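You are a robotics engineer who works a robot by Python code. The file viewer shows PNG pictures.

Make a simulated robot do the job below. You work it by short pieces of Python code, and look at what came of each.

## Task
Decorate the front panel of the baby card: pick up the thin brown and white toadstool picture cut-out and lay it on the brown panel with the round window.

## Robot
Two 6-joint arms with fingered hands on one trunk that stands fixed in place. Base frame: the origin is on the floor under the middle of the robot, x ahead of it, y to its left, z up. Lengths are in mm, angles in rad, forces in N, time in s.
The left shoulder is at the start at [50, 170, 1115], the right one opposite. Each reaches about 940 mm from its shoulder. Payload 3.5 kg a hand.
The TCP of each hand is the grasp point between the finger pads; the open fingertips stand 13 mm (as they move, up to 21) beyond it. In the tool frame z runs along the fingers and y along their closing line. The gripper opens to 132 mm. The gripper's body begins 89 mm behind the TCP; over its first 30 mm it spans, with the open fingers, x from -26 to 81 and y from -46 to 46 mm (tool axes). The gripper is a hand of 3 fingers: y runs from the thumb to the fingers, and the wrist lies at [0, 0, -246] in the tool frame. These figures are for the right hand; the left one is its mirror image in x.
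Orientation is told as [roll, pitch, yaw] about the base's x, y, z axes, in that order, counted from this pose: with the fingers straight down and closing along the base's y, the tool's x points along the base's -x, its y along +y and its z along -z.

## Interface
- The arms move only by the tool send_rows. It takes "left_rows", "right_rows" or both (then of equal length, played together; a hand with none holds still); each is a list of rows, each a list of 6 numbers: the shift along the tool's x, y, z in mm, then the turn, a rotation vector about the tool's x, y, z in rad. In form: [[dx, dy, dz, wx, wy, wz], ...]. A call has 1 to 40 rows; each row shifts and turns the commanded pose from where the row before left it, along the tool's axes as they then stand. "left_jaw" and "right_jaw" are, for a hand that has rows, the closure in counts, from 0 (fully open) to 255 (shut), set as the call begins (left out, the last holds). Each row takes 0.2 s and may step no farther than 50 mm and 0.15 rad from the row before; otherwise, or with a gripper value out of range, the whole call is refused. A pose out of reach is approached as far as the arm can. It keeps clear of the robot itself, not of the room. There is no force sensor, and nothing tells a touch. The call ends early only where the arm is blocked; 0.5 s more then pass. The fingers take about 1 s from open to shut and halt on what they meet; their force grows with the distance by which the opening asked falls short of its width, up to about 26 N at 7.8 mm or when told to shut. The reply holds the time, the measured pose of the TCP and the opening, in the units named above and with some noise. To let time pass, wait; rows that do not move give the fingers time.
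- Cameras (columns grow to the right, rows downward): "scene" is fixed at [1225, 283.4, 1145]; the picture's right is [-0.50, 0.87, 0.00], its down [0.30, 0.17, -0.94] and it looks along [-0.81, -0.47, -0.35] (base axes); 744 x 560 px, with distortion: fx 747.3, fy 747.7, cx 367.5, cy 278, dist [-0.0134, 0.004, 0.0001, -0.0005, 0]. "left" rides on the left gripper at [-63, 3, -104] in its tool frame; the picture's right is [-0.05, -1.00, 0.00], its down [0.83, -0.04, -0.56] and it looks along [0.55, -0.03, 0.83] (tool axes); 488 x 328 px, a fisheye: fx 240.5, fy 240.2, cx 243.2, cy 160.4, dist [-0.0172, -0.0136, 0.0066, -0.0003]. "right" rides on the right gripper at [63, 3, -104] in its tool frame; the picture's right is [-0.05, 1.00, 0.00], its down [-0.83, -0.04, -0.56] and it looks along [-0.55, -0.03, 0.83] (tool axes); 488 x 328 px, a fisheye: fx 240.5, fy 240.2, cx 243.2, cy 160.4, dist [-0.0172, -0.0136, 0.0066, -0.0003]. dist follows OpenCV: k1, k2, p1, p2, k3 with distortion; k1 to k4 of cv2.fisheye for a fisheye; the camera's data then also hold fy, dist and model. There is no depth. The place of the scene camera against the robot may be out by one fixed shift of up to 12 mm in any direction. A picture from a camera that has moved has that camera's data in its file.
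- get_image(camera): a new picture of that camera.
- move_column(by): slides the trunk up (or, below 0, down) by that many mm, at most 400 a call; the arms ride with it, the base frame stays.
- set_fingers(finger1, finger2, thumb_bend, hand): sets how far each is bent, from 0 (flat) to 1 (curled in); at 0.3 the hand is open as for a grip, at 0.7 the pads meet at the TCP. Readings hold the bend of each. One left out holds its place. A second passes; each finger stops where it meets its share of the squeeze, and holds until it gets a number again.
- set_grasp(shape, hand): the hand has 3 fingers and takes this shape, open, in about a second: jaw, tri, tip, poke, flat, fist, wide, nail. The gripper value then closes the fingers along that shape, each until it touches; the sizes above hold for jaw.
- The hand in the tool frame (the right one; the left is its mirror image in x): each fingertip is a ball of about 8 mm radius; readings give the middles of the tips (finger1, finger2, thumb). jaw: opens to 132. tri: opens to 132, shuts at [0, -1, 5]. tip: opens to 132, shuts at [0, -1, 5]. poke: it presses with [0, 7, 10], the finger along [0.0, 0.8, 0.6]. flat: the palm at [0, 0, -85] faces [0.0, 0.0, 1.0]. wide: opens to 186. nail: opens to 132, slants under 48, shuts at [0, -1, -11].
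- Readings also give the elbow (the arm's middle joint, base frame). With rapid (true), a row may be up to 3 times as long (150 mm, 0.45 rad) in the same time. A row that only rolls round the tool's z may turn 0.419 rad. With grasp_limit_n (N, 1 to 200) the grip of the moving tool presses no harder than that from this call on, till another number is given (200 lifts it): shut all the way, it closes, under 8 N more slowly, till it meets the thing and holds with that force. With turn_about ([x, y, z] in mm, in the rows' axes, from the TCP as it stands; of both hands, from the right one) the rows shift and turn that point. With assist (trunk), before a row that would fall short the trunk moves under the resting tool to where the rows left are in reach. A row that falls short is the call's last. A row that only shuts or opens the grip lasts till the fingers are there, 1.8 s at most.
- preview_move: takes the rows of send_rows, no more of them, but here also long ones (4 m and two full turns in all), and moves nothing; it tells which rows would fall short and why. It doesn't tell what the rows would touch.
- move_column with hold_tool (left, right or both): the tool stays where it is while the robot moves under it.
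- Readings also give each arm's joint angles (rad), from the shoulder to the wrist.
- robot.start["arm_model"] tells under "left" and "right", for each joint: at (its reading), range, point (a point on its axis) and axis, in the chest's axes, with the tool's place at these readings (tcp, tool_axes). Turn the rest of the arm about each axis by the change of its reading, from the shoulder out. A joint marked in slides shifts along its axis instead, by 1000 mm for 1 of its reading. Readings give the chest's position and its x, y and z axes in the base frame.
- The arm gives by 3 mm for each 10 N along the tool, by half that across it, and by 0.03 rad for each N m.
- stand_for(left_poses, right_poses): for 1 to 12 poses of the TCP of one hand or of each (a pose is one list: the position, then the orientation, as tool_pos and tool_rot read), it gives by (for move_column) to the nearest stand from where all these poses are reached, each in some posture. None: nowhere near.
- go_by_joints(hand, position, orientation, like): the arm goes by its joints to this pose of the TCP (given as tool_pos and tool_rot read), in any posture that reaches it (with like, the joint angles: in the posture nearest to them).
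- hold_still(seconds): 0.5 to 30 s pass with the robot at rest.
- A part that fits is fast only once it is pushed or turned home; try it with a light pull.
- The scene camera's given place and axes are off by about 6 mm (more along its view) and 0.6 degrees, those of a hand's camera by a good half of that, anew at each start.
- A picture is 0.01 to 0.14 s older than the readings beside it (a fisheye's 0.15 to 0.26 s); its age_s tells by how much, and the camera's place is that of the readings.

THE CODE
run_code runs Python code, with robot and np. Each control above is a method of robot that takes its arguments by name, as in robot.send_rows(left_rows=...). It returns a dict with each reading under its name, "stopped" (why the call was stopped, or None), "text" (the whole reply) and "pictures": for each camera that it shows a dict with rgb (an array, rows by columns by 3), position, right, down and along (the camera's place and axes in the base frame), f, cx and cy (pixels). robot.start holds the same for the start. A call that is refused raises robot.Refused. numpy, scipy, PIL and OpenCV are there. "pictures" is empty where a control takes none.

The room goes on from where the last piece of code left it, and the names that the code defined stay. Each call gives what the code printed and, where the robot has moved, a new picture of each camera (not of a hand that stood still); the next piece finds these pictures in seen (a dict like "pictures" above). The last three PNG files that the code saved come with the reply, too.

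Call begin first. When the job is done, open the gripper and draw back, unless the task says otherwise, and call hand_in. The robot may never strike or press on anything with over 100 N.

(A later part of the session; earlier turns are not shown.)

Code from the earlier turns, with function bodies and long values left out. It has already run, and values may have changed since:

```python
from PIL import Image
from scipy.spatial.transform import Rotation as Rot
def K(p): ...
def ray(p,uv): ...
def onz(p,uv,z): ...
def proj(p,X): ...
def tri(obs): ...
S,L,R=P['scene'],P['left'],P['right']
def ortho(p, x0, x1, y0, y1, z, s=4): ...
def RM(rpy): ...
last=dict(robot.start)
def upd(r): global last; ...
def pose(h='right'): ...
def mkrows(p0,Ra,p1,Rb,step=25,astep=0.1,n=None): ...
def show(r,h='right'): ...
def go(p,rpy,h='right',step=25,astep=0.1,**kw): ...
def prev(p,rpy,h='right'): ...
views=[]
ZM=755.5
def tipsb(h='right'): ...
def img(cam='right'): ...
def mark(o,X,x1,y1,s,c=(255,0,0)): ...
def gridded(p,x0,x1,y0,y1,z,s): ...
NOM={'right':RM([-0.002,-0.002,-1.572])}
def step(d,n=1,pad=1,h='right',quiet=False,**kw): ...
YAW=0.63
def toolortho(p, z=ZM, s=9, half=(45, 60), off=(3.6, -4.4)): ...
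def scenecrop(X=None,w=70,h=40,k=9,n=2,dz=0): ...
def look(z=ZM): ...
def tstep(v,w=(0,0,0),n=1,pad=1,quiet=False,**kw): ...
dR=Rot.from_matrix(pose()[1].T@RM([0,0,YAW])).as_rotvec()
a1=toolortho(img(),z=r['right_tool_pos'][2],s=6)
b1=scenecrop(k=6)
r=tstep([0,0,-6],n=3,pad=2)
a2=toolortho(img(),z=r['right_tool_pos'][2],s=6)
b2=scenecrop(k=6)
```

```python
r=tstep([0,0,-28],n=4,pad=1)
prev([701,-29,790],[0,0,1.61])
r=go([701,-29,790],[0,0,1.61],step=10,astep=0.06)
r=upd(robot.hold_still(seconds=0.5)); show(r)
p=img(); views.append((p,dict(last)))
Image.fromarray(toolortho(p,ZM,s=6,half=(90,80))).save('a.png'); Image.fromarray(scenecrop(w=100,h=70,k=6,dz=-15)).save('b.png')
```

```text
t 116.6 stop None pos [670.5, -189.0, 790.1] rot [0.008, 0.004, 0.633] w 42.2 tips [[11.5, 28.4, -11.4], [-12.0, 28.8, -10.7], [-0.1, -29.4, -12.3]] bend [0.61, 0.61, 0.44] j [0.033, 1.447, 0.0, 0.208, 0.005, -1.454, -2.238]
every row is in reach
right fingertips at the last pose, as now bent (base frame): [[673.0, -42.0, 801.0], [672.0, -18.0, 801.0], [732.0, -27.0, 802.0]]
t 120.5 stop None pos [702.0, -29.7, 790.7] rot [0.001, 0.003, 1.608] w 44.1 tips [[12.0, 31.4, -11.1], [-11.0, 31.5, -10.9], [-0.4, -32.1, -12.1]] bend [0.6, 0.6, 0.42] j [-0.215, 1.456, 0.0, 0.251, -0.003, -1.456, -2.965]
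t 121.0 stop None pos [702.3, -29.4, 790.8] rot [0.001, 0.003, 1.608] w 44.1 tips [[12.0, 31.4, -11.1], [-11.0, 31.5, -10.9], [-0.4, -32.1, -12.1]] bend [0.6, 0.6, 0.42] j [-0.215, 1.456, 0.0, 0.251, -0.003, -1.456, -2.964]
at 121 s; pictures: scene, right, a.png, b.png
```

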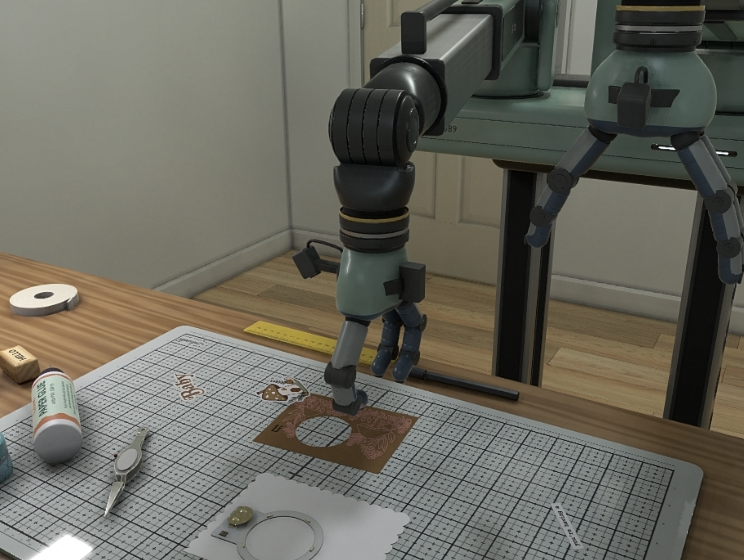

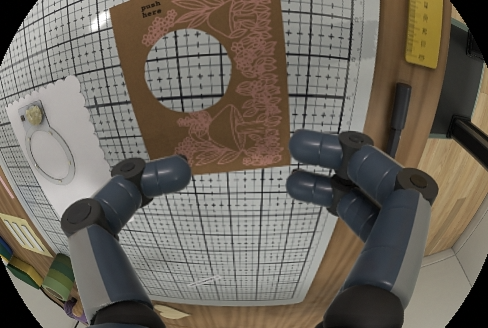

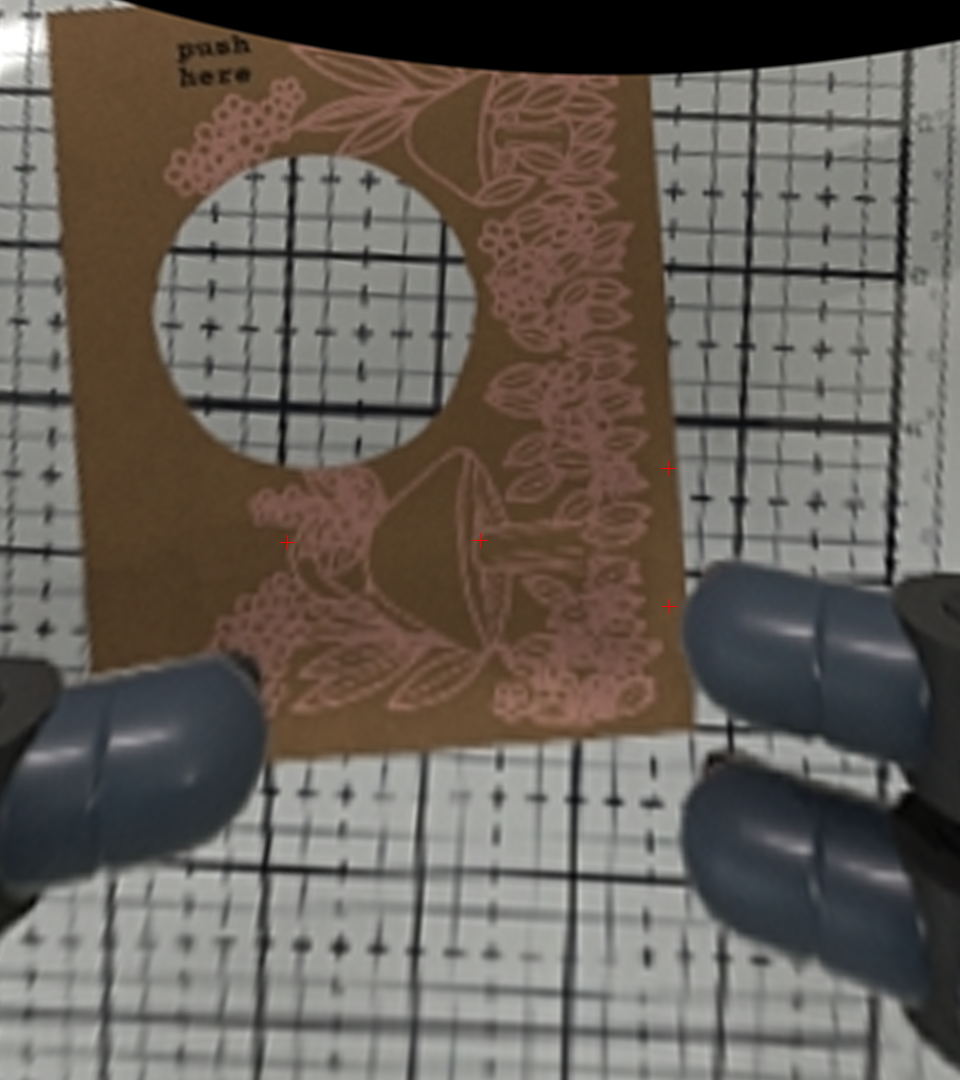

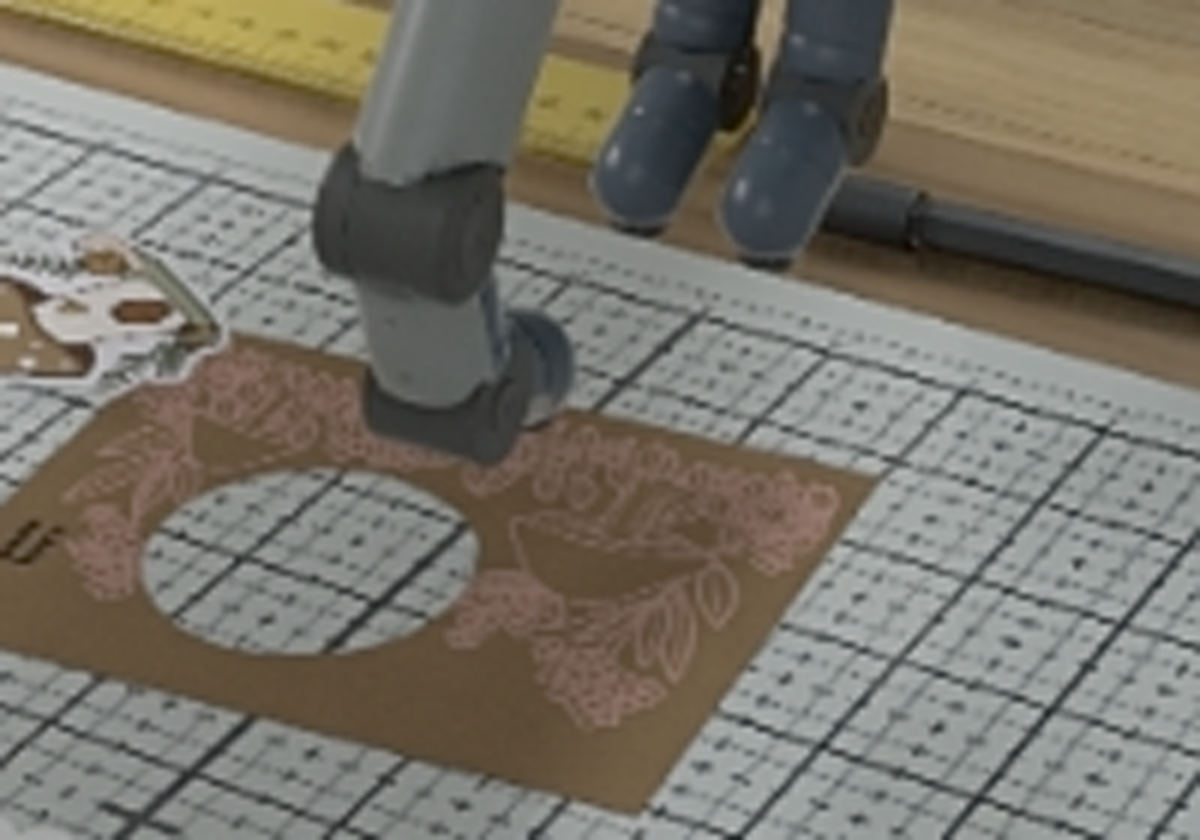

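```python
r=go([675,-140,815],[0,0,0.9],step=15,astep=0.12,right_jaw=100,grasp_limit_n=200)
r=upd(robot.hold_still(seconds=0.5)); show(r)
p=img(); views.append((p,dict(last)))
Image.fromarray(gridded(p,630,770,-220,-70,ZM,7)).save('a.png'); Image.fromarray(scenecrop(X=np.array([690,-150,ZM]),w=60,h=40,k=10,n=4)).save('b.png')
```

```text
t 123.0 stop None pos [674.0, -138.9, 814.2] rot [0.0, -0.004, 0.906] w 80.7 tips [[12.0, 47.9, 5.3], [-12.1, 47.9, 6.0], [0.6, -49.5, 3.6]] bend [0.45, 0.46, 0.46] j [-0.049, 1.485, 0.0, 0.206, 0.003, -1.482, -2.428]
t 123.5 stop None pos [674.1, -139.0, 814.3] rot [0.0, -0.002, 0.906] w 80.7 tips [[12.0, 47.9, 5.3], [-12.1, 47.9, 6.0], [0.6, -49.5, 3.6]] bend [0.45, 0.46, 0.46] j [-0.049, 1.485, 0.0, 0.208, 0.002, -1.484, -2.426]
at 123 s; pictures: scene, right, a.png, b.png
```

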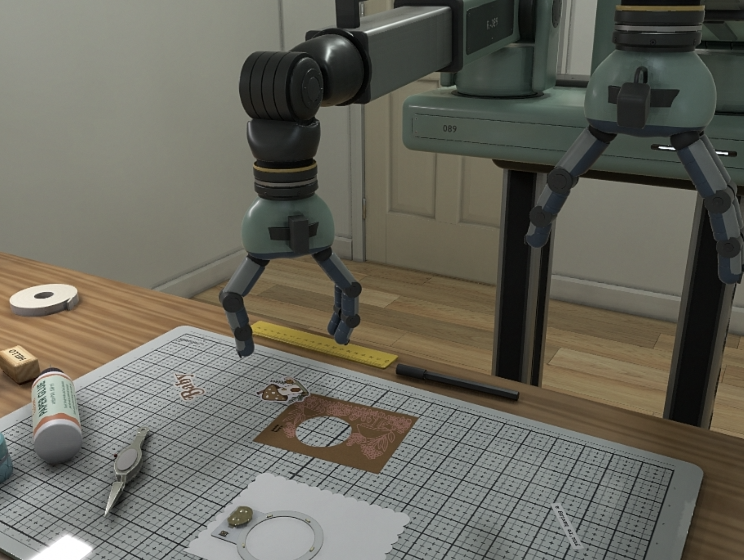

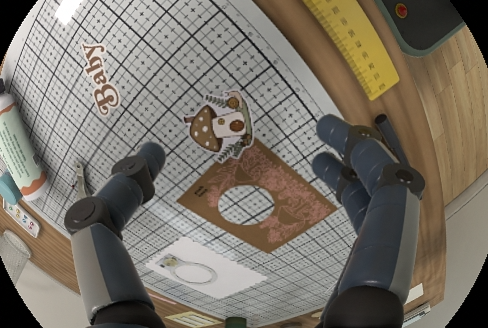

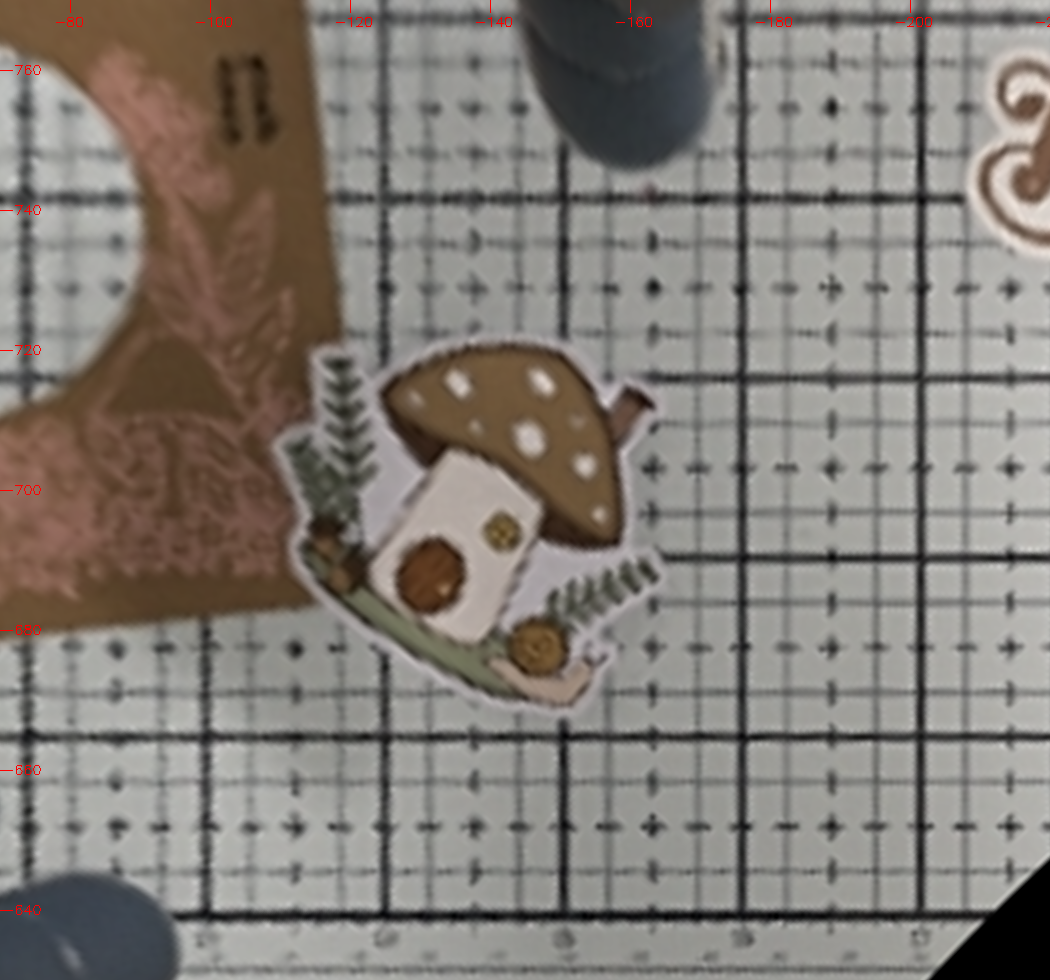

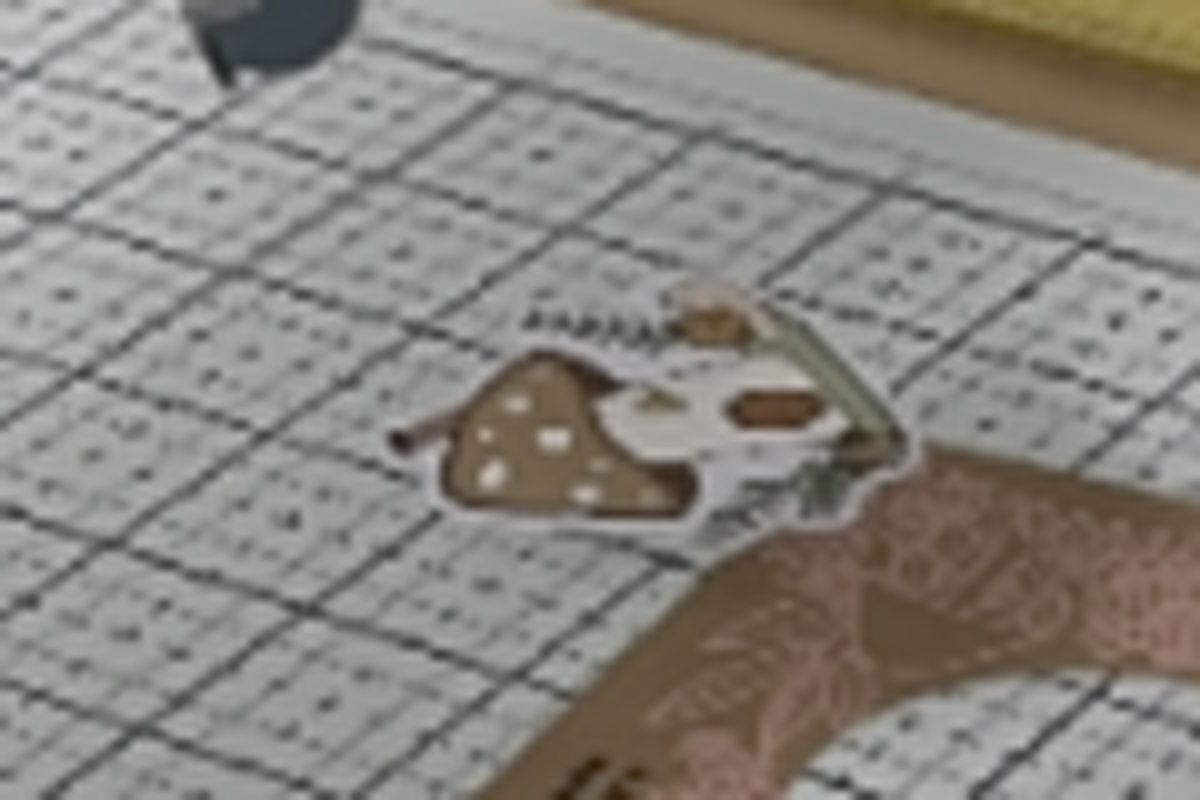

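```python
r=upd(robot.set_grasp(shape='jaw',hand='right'))
r=upd(robot.set_fingers(finger1=0.25,finger2=0.25,thumb_bend=0.0,hand='right'))
yaw=np.radians(-100); C=np.array([694.,-143,0])
t=C-RM([0,0,yaw])@np.array([0,80,0]); 
r=go([t[0],t[1],815],[0,0,yaw],astep=0.14)
r=go([t[0],t[1],776],[0,0,yaw],step=10)
NOM['right']=RM([0,0,yaw]); print(tipsb())
p=img()
Image.fromarray(mark(gridded(p,630,770,-220,-70,ZM,7),tipsb(),770,-70,7)).save('a.png')
```

```text
t 129.6 stop None pos [615.8, -130.0, 813.4] rot [0.003, -0.007, -1.75] w 160.5 tips [[11.8, 78.5, 3.4], [-11.5, 78.3, 2.7], [-0.3, -96.1, -9.1]] bend [0.25, 0.25, 0.0] j [-0.073, 1.475, 0.0, 0.15, -0.005, -1.473, 0.255]
t 131.0 stop None pos [616.5, -128.3, 778.0] rot [-0.004, 0.003, -1.749] w 160.5 tips [[11.8, 78.5, 3.4], [-11.5, 78.3, 2.7], [-0.3, -96.1, -9.1]] bend [0.25, 0.25, 0.0] j [-0.073, 1.414, 0.0, 0.155, 0.002, -1.415, 0.251]
[[ 695.8 -130.6  774.3]
 [ 691.5 -153.5  775. ]
 [ 521.9 -111.6  787.5]]
at 131 s; pictures: scene, right, a.png
```

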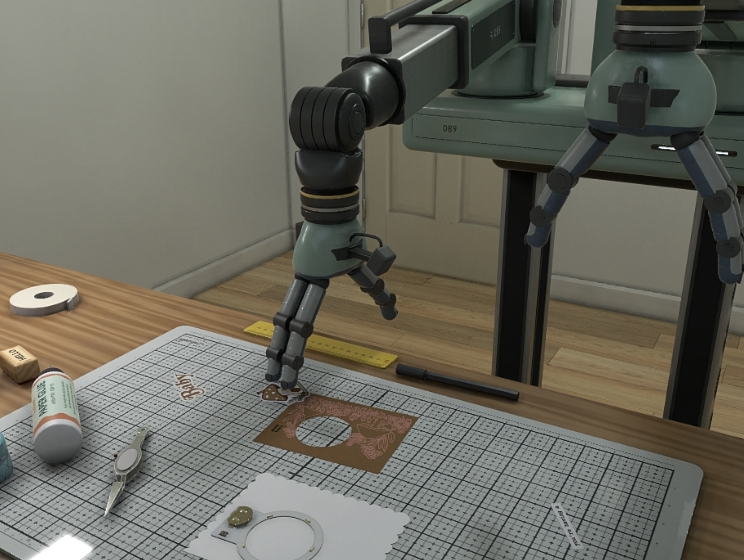

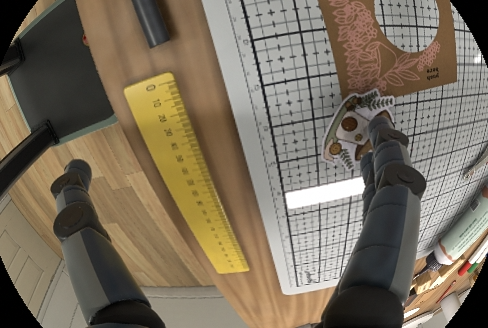

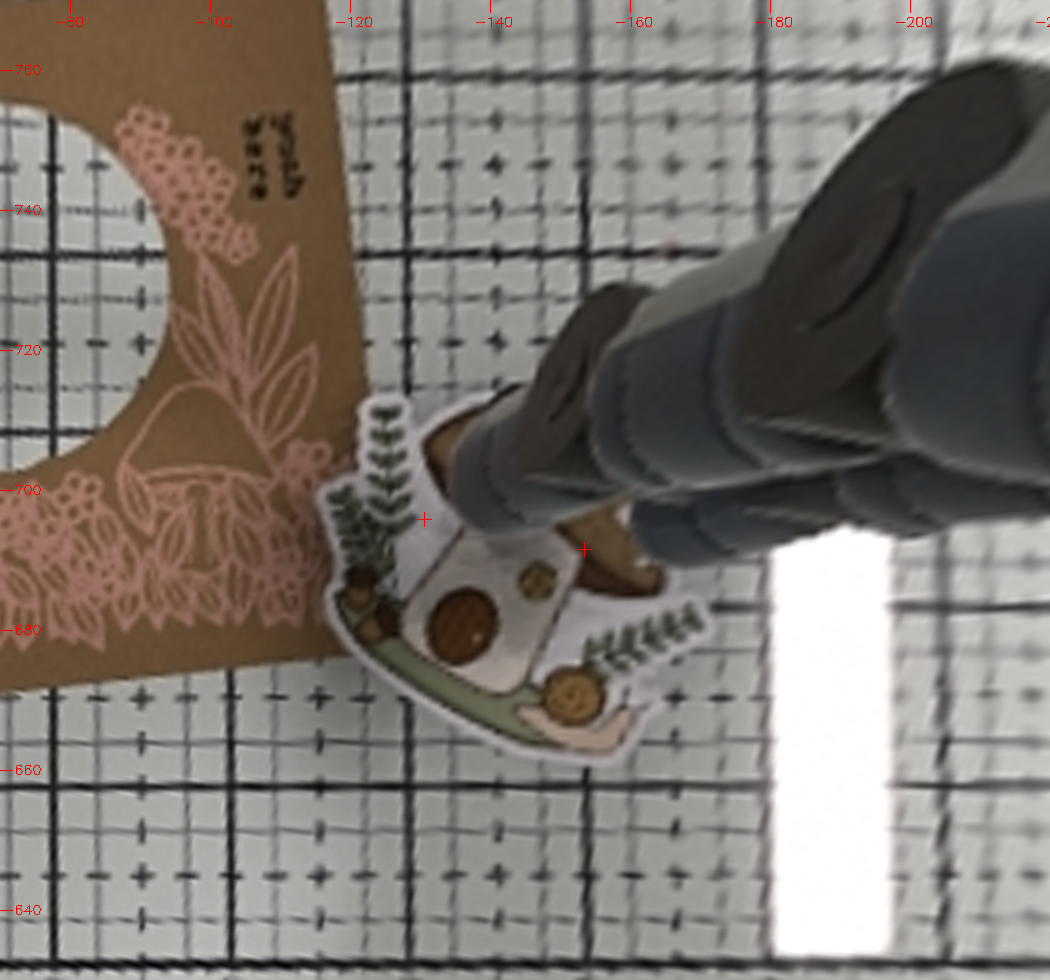

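```python
r=step([0,-2,768.8-r['right_tool_pos'][2]],3,pad=2)
r0=r['right_tool_rot'][0]
for i in range(6):
    r=step([0,0,-1.1],pad=2)
    if r['right_tool_rot'][0]>r0+0.005: break
pa=img()
r=step([-2,-8,0],3,pad=2)
pb=img()
Image.fromarray(np.hstack([gridded(q,630,770,-210,-70,ZM,5) for q in (pa,pb)])).save('a.png')
```

```text
t 132.2 stop None pos [615.9, -131.8, 766.9] rot [-0.002, 0.003, -1.748] w 160.7 tips [[11.7, 78.7, 3.2], [-11.5, 78.3, 2.7], [-0.3, -96.1, -9.1]] bend [0.25, 0.25, 0.0] j [-0.068, 1.396, 0.0, 0.155, 0.002, -1.396, 0.248]
t 132.8 stop None pos [615.9, -131.8, 766.5] rot [-0.001, 0.002, -1.749] w 160.8 tips [[12.2, 79.2, 3.1], [-11.5, 78.3, 2.7], [-0.3, -96.1, -9.1]] bend [0.25, 0.25, 0.0] j [-0.07, 1.395, 0.0, 0.155, 0.002, -1.395, 0.248]
t 133.5 stop None pos [616.8, -129.6, 766.6] rot [0.004, 0.002, -1.749] w 160.9 tips [[12.2, 79.2, 3.1], [-11.5, 78.3, 2.7], [-0.3, -96.1, -9.1]] bend [0.25, 0.25, 0.0] j [-0.07, 1.393, 0.0, 0.155, 0.002, -1.389, 0.248]
t 134.6 stop None pos [613.9, -140.2, 765.2] rot [0.003, 0.002, -1.747] w 161.4 tips [[12.2, 79.2, 3.1], [-12.3, 79.7, 2.5], [-0.3, -96.1, -9.1]] bend [0.24, 0.24, 0.0] j [-0.056, 1.393, 0.0, 0.154, 0.002, -1.389, 0.234]
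at 135 s; pictures: scene, right, a.png
```

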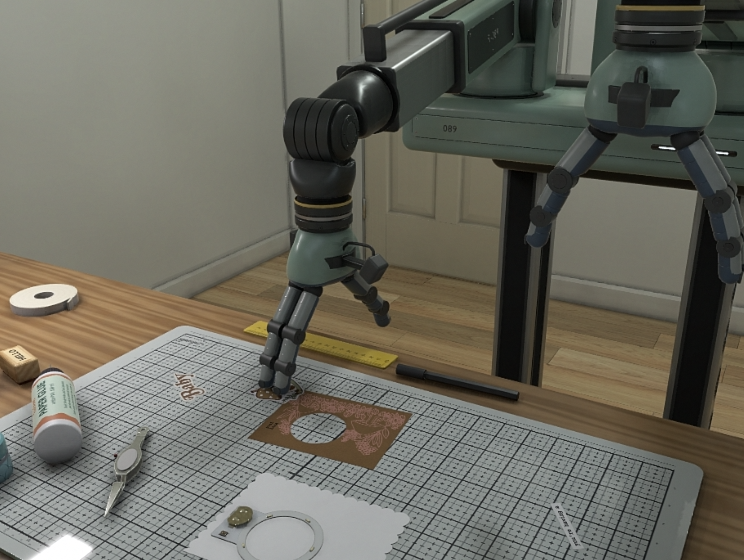

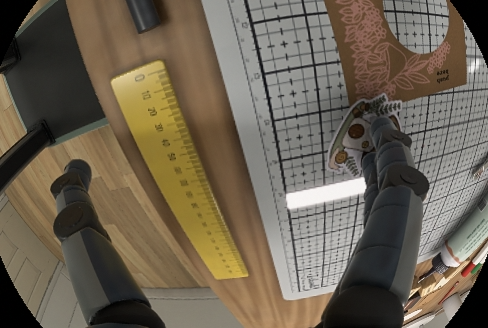

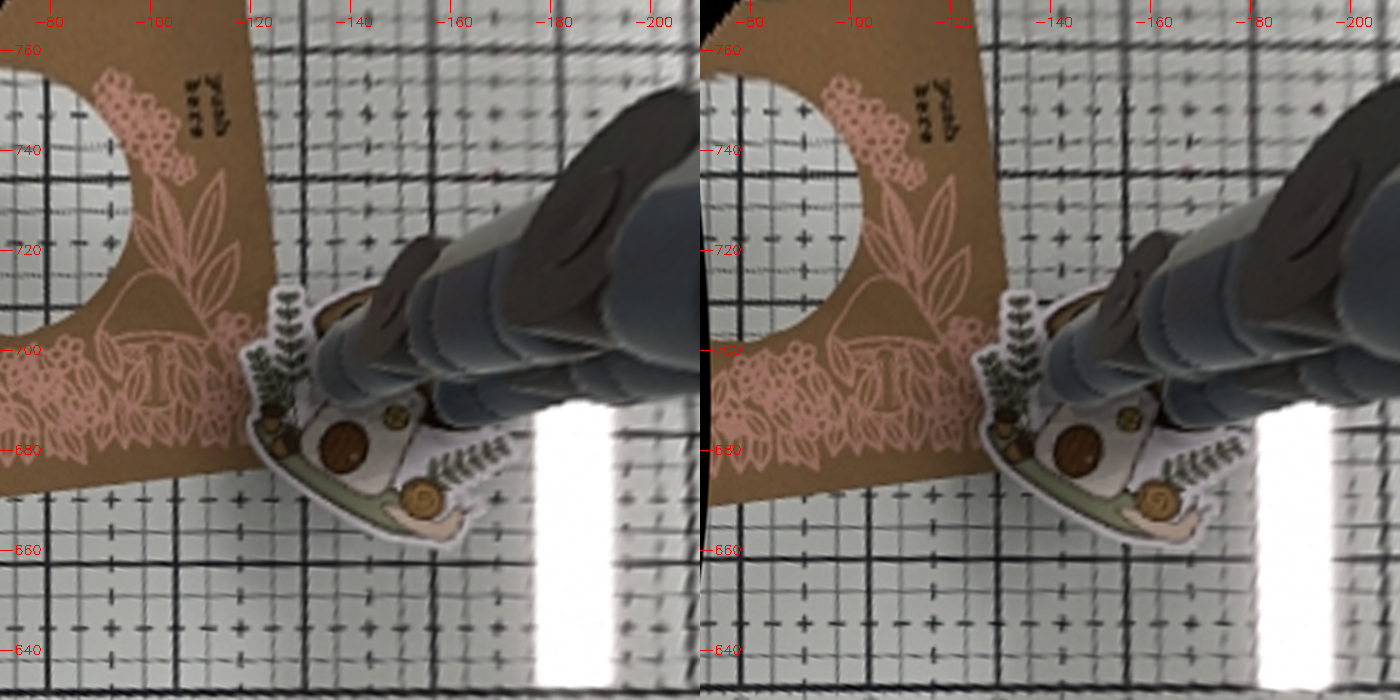

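```python
r=step([2,8,0],3,pad=2)
r=step([0,0,12],3)
r=step([0,0,25],2)
yaw=0.0; C=np.array([691.,-153,0])
t=C-RM([0,0,yaw])@np.array([0,79,0]); 
r=go([t[0],t[1],802],[0,0,yaw],astep=0.14)
r=go([t[0],t[1],778],[0,0,yaw],step=10)
NOM['right']=RM([0,0,yaw]); print(tipsb())
p=img()
Image.fromarray(mark(gridded(p,630,770,-220,-70,ZM,7),tipsb()+[4,-4,0],770,-70,7)).save('a.png')
Image.fromarray(np.vstack([S['rgb'][360:490,230:440],img('scene')['rgb'][360:490,230:440]])).resize((840,1040),Image.BICUBIC).save('b.png')
```

```text
t 135.7 stop None pos [615.3, -130.4, 765.9] rot [0.002, 0.007, -1.744] w 161.4 tips [[12.2, 79.2, 3.1], [-12.3, 79.7, 2.5], [-0.3, -96.1, -9.1]] bend [0.24, 0.24, 0.0] j [-0.065, 1.393, 0.0, 0.155, 0.005, -1.389, 0.237]
t 136.8 stop None pos [615.3, -130.6, 777.2] rot [-0.003, 0.007, -1.741] w 161.0 tips [[12.2, 79.2, 3.1], [-12.3, 79.7, 2.5], [-0.3, -96.1, -9.1]] bend [0.25, 0.25, 0.0] j [-0.066, 1.412, 0.0, 0.154, 0.009, -1.414, 0.236]
t 137.6 stop None pos [614.2, -131.3, 801.8] rot [-0.003, 0.007, -1.741] w 161.0 tips [[12.2, 79.2, 3.1], [-12.3, 79.7, 2.5], [-0.3, -96.1, -9.1]] bend [0.25, 0.25, 0.0] j [-0.065, 1.456, 0.0, 0.15, 0.009, -1.456, 0.236]
t 140.7 stop None pos [692.3, -231.6, 802.0] rot [0.003, 0.002, -0.005] w 161.0 tips [[12.2, 79.2, 3.1], [-12.3, 79.7, 2.5], [-0.3, -96.1, -9.1]] bend [0.25, 0.25, 0.0] j [0.094, 1.471, 0.0, 0.229, 0.002, -1.475, -1.66]
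t 142.1 stop None pos [691.4, -232.0, 776.2] rot [-0.007, -0.001, 0.005] w 161.0 tips [[12.2, 79.2, 3.1], [-12.3, 79.7, 2.5], [-0.3, -96.1, -9.1]] bend [0.25, 0.25, 0.0] j [0.094, 1.431, 0.0, 0.229, -0.007, -1.429, -1.667]
[[ 678.8 -152.9  772.5]
 [ 703.3 -152.3  773.2]
 [ 692.2 -328.   786. ]]
at 142 s; pictures: scene, right, a.png, b.png
```

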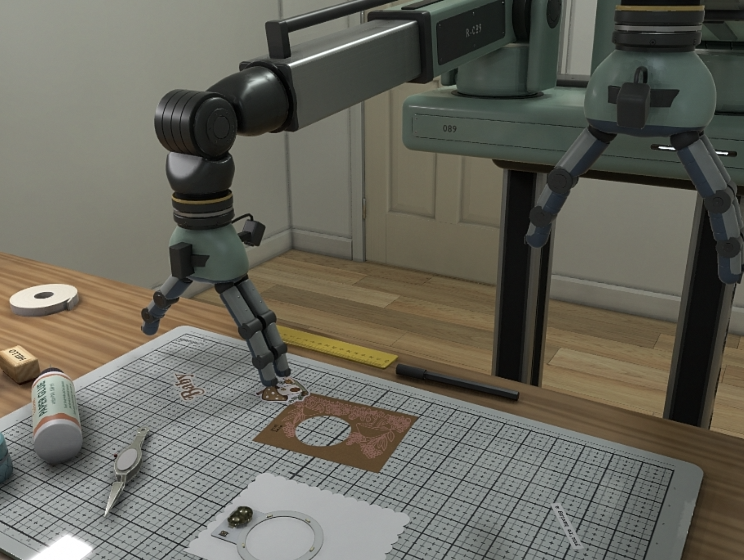

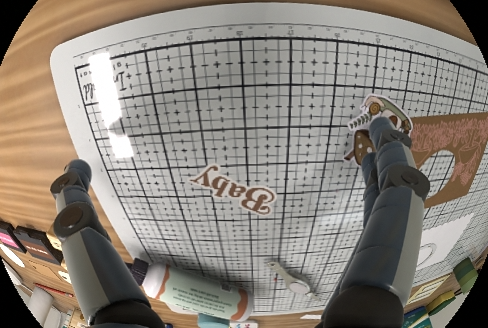

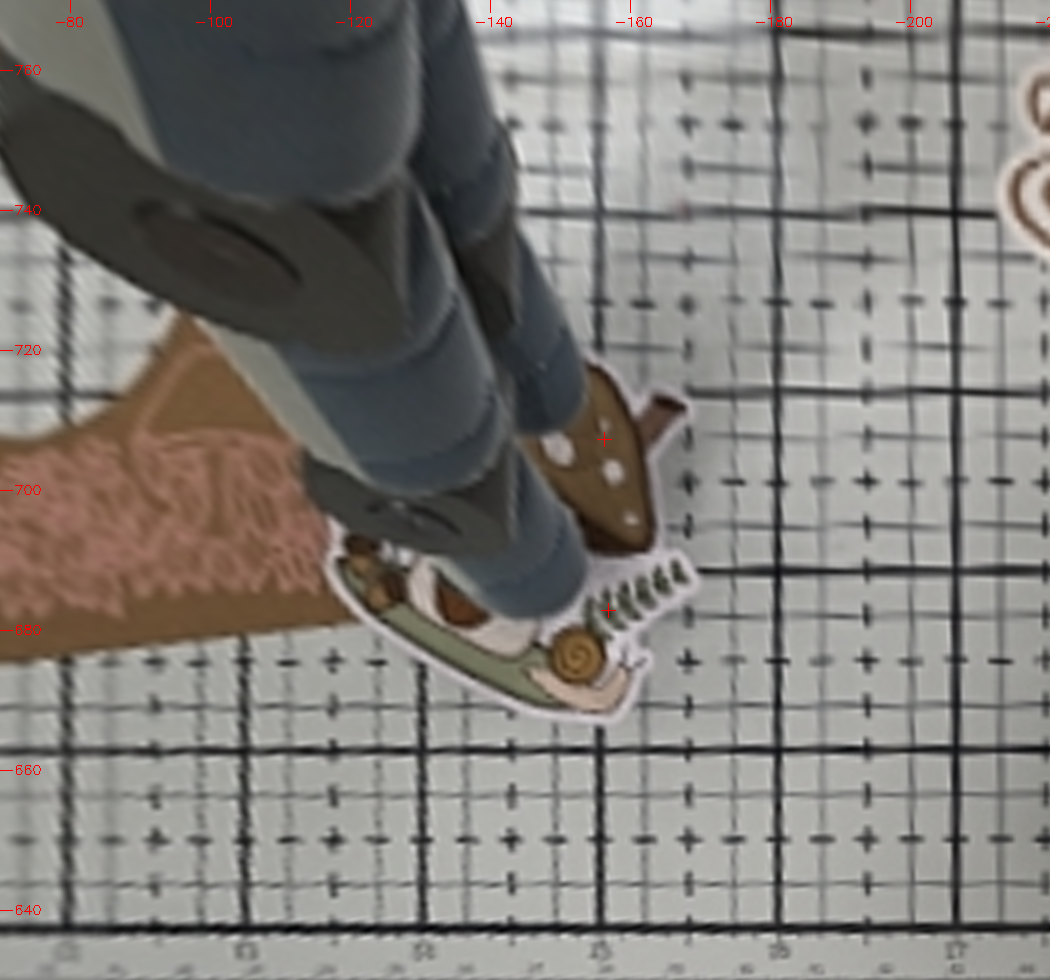

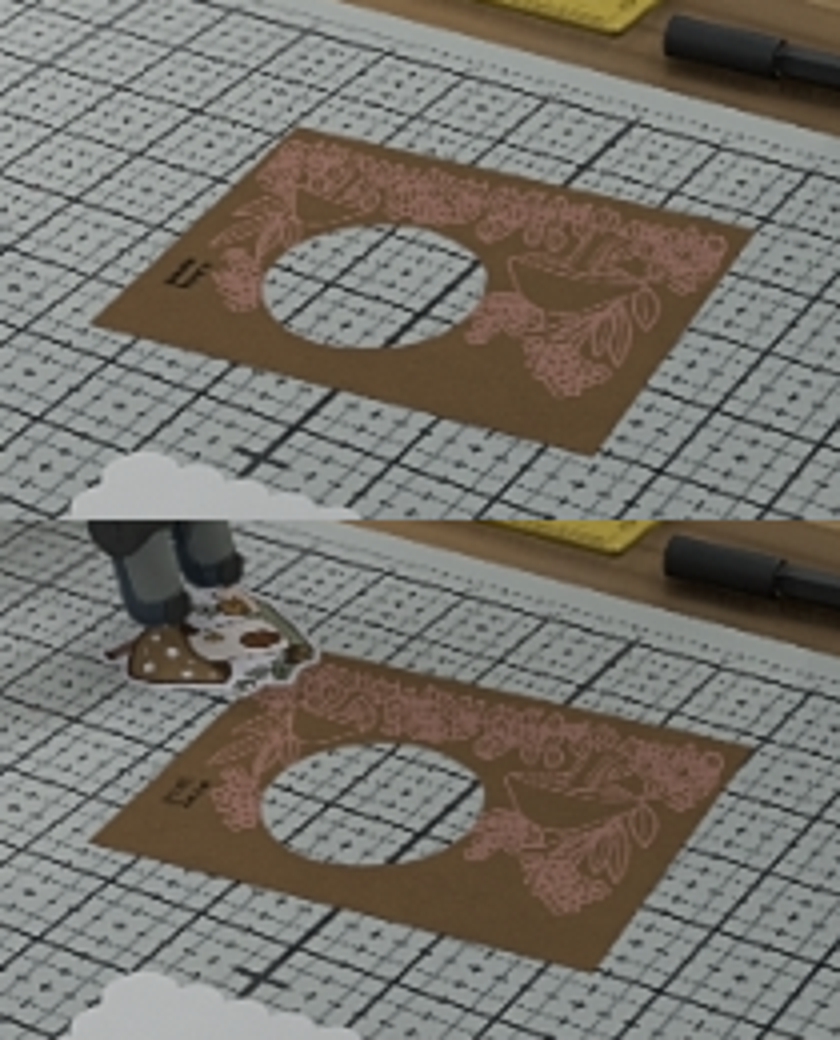

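```python
r=step([0,0,769-r['right_tool_pos'][2]],3,pad=2)
r0=r['right_tool_rot'][0]
for i in range(6):
    r=step([0,0,-1.0],pad=2)
    if r['right_tool_rot'][0]>r0+0.005: break
sa=img('scene')
r=step([-2,-8,0],3,pad=2)
sb=img('scene')
Image.fromarray(np.vstack([q['rgb'][360:490,230:440] for q in (sa,sb)])).resize((840,1040),Image.BICUBIC).save('b.png')
```

```text
t 143.3 stop None pos [692.4, -231.8, 771.3] rot [-0.007, -0.001, 0.005] w 161.0 tips [[12.2, 79.2, 3.1], [-12.3, 79.7, 2.5], [-0.3, -96.1, -9.1]] bend [0.25, 0.25, 0.0] j [0.094, 1.422, 0.0, 0.232, -0.007, -1.421, -1.667]
t 144.3 stop None pos [690.6, -231.7, 769.8] rot [-0.007, -0.001, 0.005] w 161.0 tips [[12.2, 79.2, 3.1], [-12.3, 79.7, 2.5], [-0.3, -96.1, -9.1]] bend [0.25, 0.25, 0.0] j [0.094, 1.421, 0.0, 0.23, -0.007, -1.419, -1.667]
t 144.9 stop None pos [690.6, -231.5, 769.9] rot [-0.007, -0.001, 0.005] w 161.0 tips [[12.2, 79.2, 3.1], [-12.3, 79.7, 2.5], [-0.3, -96.1, -9.1]] bend [0.25, 0.25, 0.0] j [0.094, 1.421, 0.0, 0.23, -0.007, -1.419, -1.667]
t 145.6 stop None pos [690.9, -233.0, 768.5] rot [-0.007, -0.001, 0.005] w 161.0 tips [[12.2, 79.2, 3.1], [-12.3, 79.7, 2.5], [-0.3, -96.1, -9.1]] bend [0.25, 0.25, 0.0] j [0.094, 1.417, 0.0, 0.232, -0.007, -1.415, -1.667]
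t 146.3 stop None pos [690.9, -233.0, 768.4] rot [-0.005, 0.0, 0.003] w 161.0 tips [[12.2, 79.2, 3.1], [-12.3, 79.7, 2.5], [-0.3, -96.1, -9.1]] bend [0.25, 0.25, 0.0] j [0.094, 1.417, 0.0, 0.23, -0.007, -1.415, -1.667]
t 147.0 stop None pos [691.4, -231.4, 767.5] rot [-0.005, -0.002, 0.003] w 161.0 tips [[12.2, 79.2, 3.1], [-12.3, 79.7, 2.5], [-0.3, -96.1, -9.1]] bend [0.25, 0.25, 0.0] j [0.094, 1.415, 0.0, 0.232, -0.005, -1.414, -1.669]
t 147.7 stop None pos [691.1, -230.9, 767.2] rot [-0.003, -0.002, 0.002] w 161.0 tips [[12.2, 79.2, 3.1], [-12.3, 79.7, 2.5], [-0.3, -96.1, -9.1]] bend [0.25, 0.25, 0.0] j [0.094, 1.415, 0.0, 0.232, -0.002, -1.414, -1.669]
t 148.8 stop None pos [688.5, -239.5, 765.5] rot [-0.001, -0.002, 0.002] w 162.0 tips [[12.2, 80.4, 2.0], [-12.4, 81.0, 2.3], [-0.3, -96.1, -9.1]] bend [0.24, 0.24, 0.0] j [0.108, 1.414, 0.0, 0.23, 0.0, -1.412, -1.681]
at 149 s; pictures: scene, right, b.png
```

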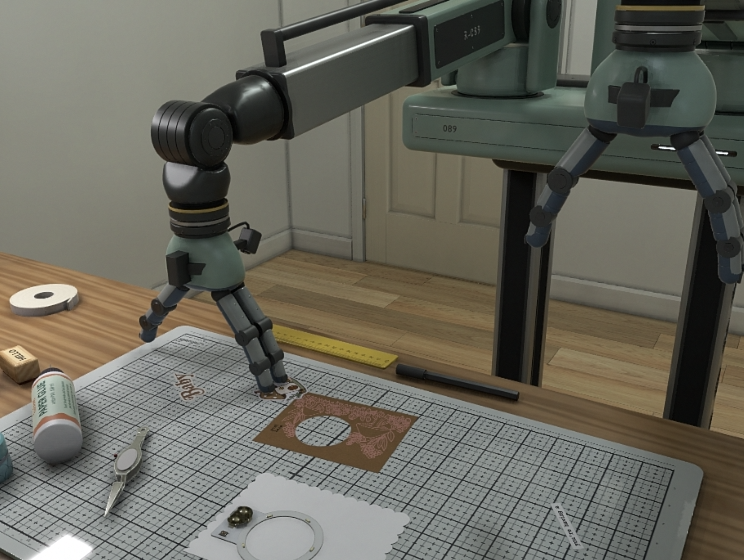

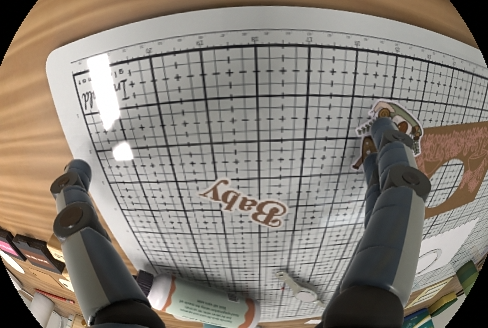

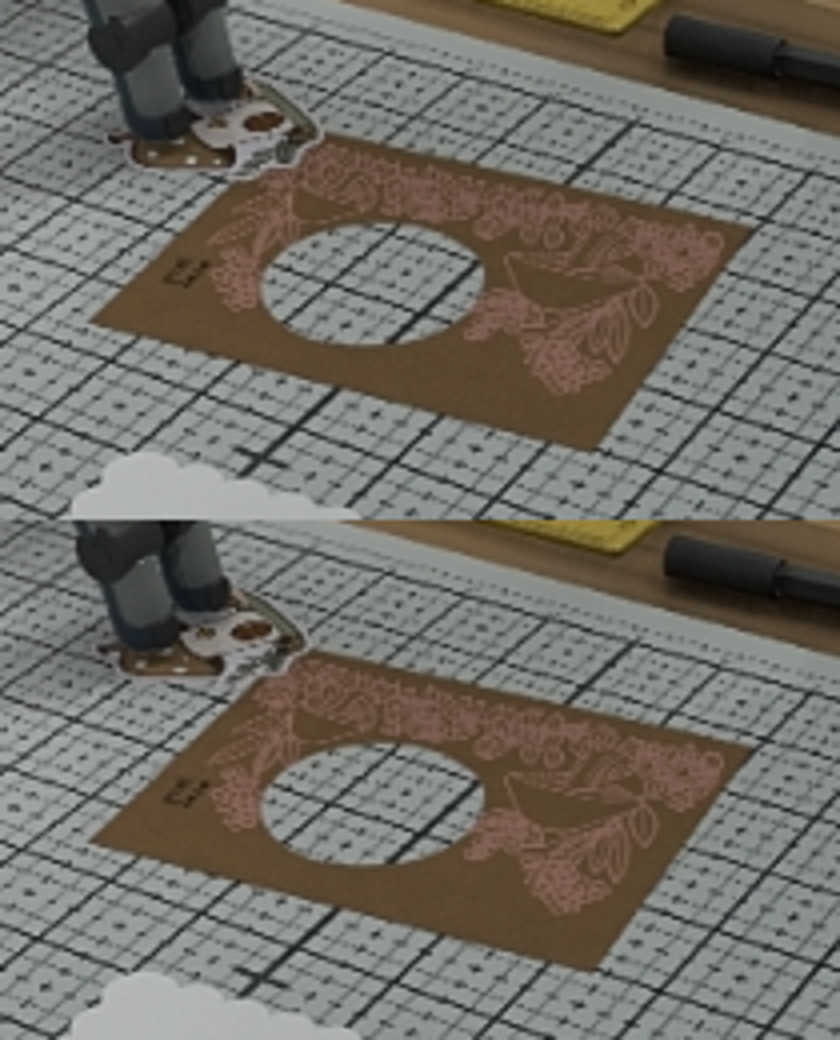

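```python
r=step([-6,-19,0],5,pad=1)
a=-np.radians(19)
r=upd(robot.send_rows(right_rows=[[0,0,0,0,0,a/6]]*6+[[0]*6],turn_about=[0,80,0])); show(r)
NOM['right']=RM([0,0,np.radians(19)])
r=step([0,0,12],3)
r=step([0,0,28],2)
r=upd(robot.set_grasp(shape='nail',hand='right'))
YAW=1.38
r=go([683,-165,795],[0,0,YAW],astep=0.12)
r=upd(robot.send_rows(right_rows=[[0]*6]*6,right_jaw=150)); show(r)
p=img(); views.append((p,dict(last)))
Image.fromarray(toolortho(p,half=(60,60))).save('a.png')
```

```text
t 150.4 stop None pos [683.8, -259.3, 765.8] rot [-0.001, -0.002, 0.003] w 162.0 tips [[12.2, 80.4, 2.0], [-12.4, 81.0, 2.3], [-0.3, -96.1, -9.1]] bend [0.24, 0.24, 0.0] j [0.14, 1.412, 0.0, 0.227, 0.0, -1.412, -1.714]
t 152.1 stop None pos [708.3, -254.4, 767.0] rot [0.002, 0.0, 0.333] w 162.1 tips [[12.2, 80.4, 2.0], [-11.9, 79.9, 3.4], [-0.3, -96.1, -9.1]] bend [0.24, 0.24, 0.0] j [0.129, 1.419, 0.0, 0.251, 0.003, -1.417, -2.033]
t 153.1 stop None pos [709.5, -255.5, 778.4] rot [-0.007, -0.003, 0.332] w 161.1 tips [[12.3, 79.6, 1.9], [-11.9, 79.9, 3.4], [-0.3, -96.1, -9.1]] bend [0.25, 0.25, 0.0] j [0.127, 1.436, 0.0, 0.248, -0.003, -1.431, -2.032]
t 154.0 stop None pos [709.5, -255.7, 806.2] rot [-0.007, -0.003, 0.332] w 161.1 tips [[12.3, 79.6, 1.9], [-11.9, 79.9, 3.4], [-0.3, -96.1, -9.1]] bend [0.25, 0.25, 0.0] j [0.127, 1.478, 0.0, 0.246, -0.003, -1.473, -2.032]
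t 157.2 stop None pos [682.9, -162.2, 795.8] rot [0.001, 0.001, 1.38] w 131.6 tips [[12.0, 73.5, 5.1], [-11.9, 74.5, 5.0], [0.6, -74.4, 3.6]] bend [0.3, 0.3, 0.3] j [-0.01, 1.456, 0.0, 0.216, 0.0, -1.456, -2.941]
t 160.0 stop None pos [683.1, -162.4, 796.1] rot [0.001, -0.001, 1.38] w 54.1 tips [[12.3, 35.6, -6.9], [-11.3, 35.1, -6.2], [-0.2, -36.2, -8.3]] bend [0.56, 0.56, 0.42] j [-0.009, 1.457, 0.0, 0.216, 0.002, -1.456, -2.941]
at 160 s; pictures: scene, right, a.png
```

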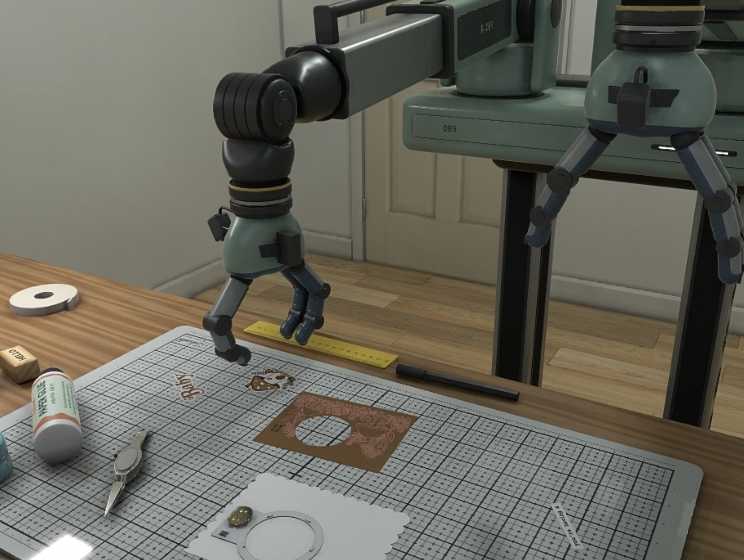

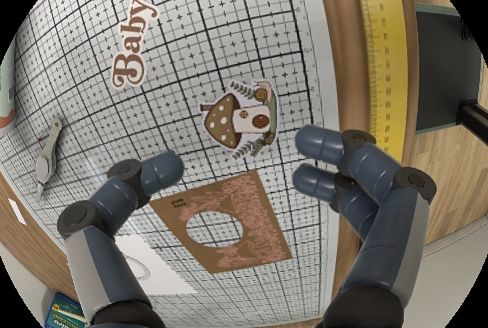

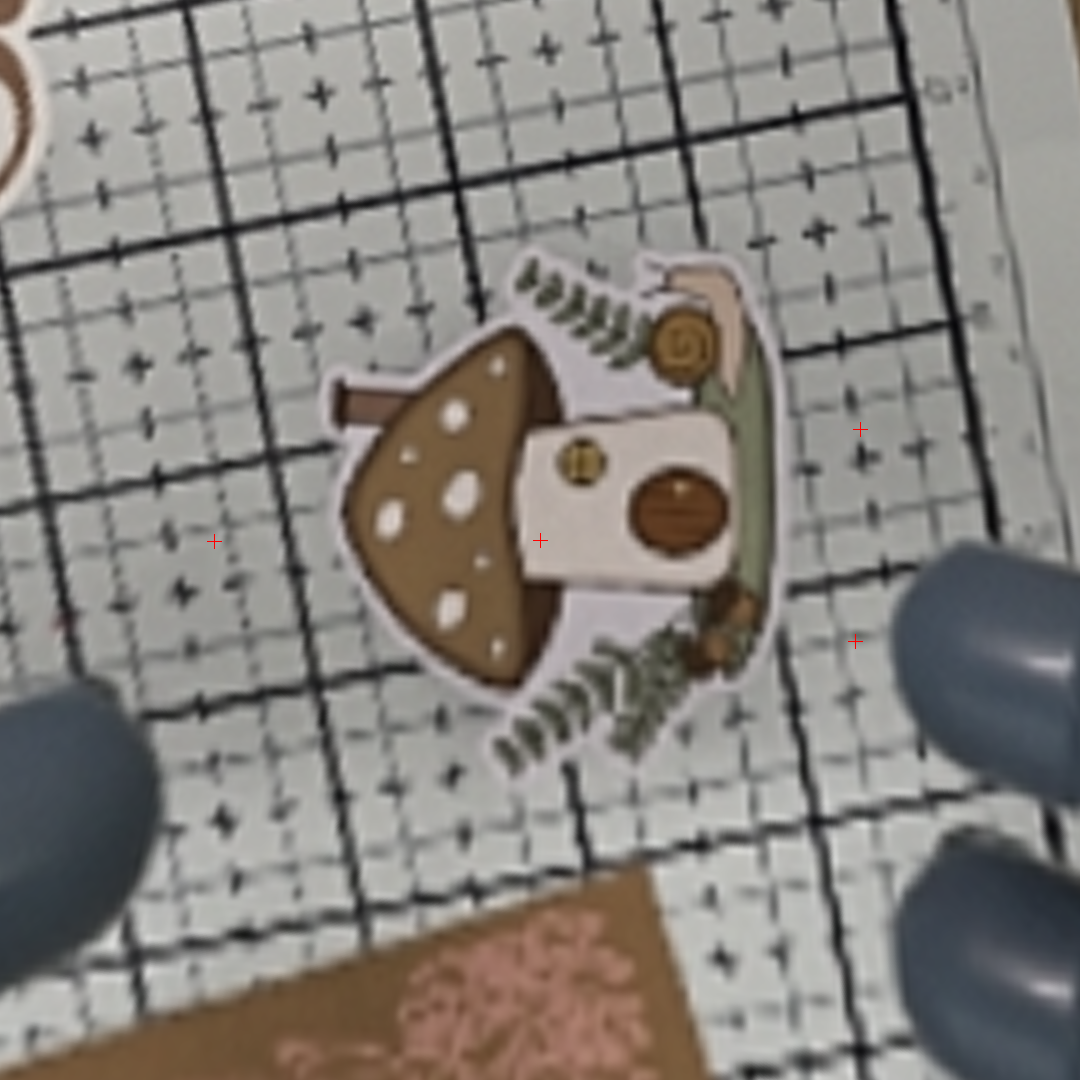

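```python
r=tstep([4.0,1.5,20],n=3,pad=3,right_jaw=157)
r=tstep([0,0,r['right_tool_pos'][2]-761],n=3,pad=2)
look()
```

```text
t 161.3 stop None pos [679.4, -168.2, 774.5] rot [0.001, -0.001, 1.378] w 50.2 tips [[11.9, 32.4, -9.3], [-11.9, 33.4, -8.8], [-0.3, -33.7, -9.9]] bend [0.58, 0.58, 0.42] j [-0.003, 1.424, 0.0, 0.216, 0.002, -1.422, -2.948]
t 162.4 stop None pos [681.1, -167.7, 761.2] rot [0.001, -0.001, 1.378] w 50.2 tips [[11.9, 32.4, -9.3], [-11.9, 33.4, -8.8], [-0.3, -33.7, -9.9]] bend [0.58, 0.58, 0.42] j [-0.003, 1.401, 0.0, 0.22, 0.002, -1.401, -2.948]
at 162 s; pictures: scene, right, a.png, b.png
```

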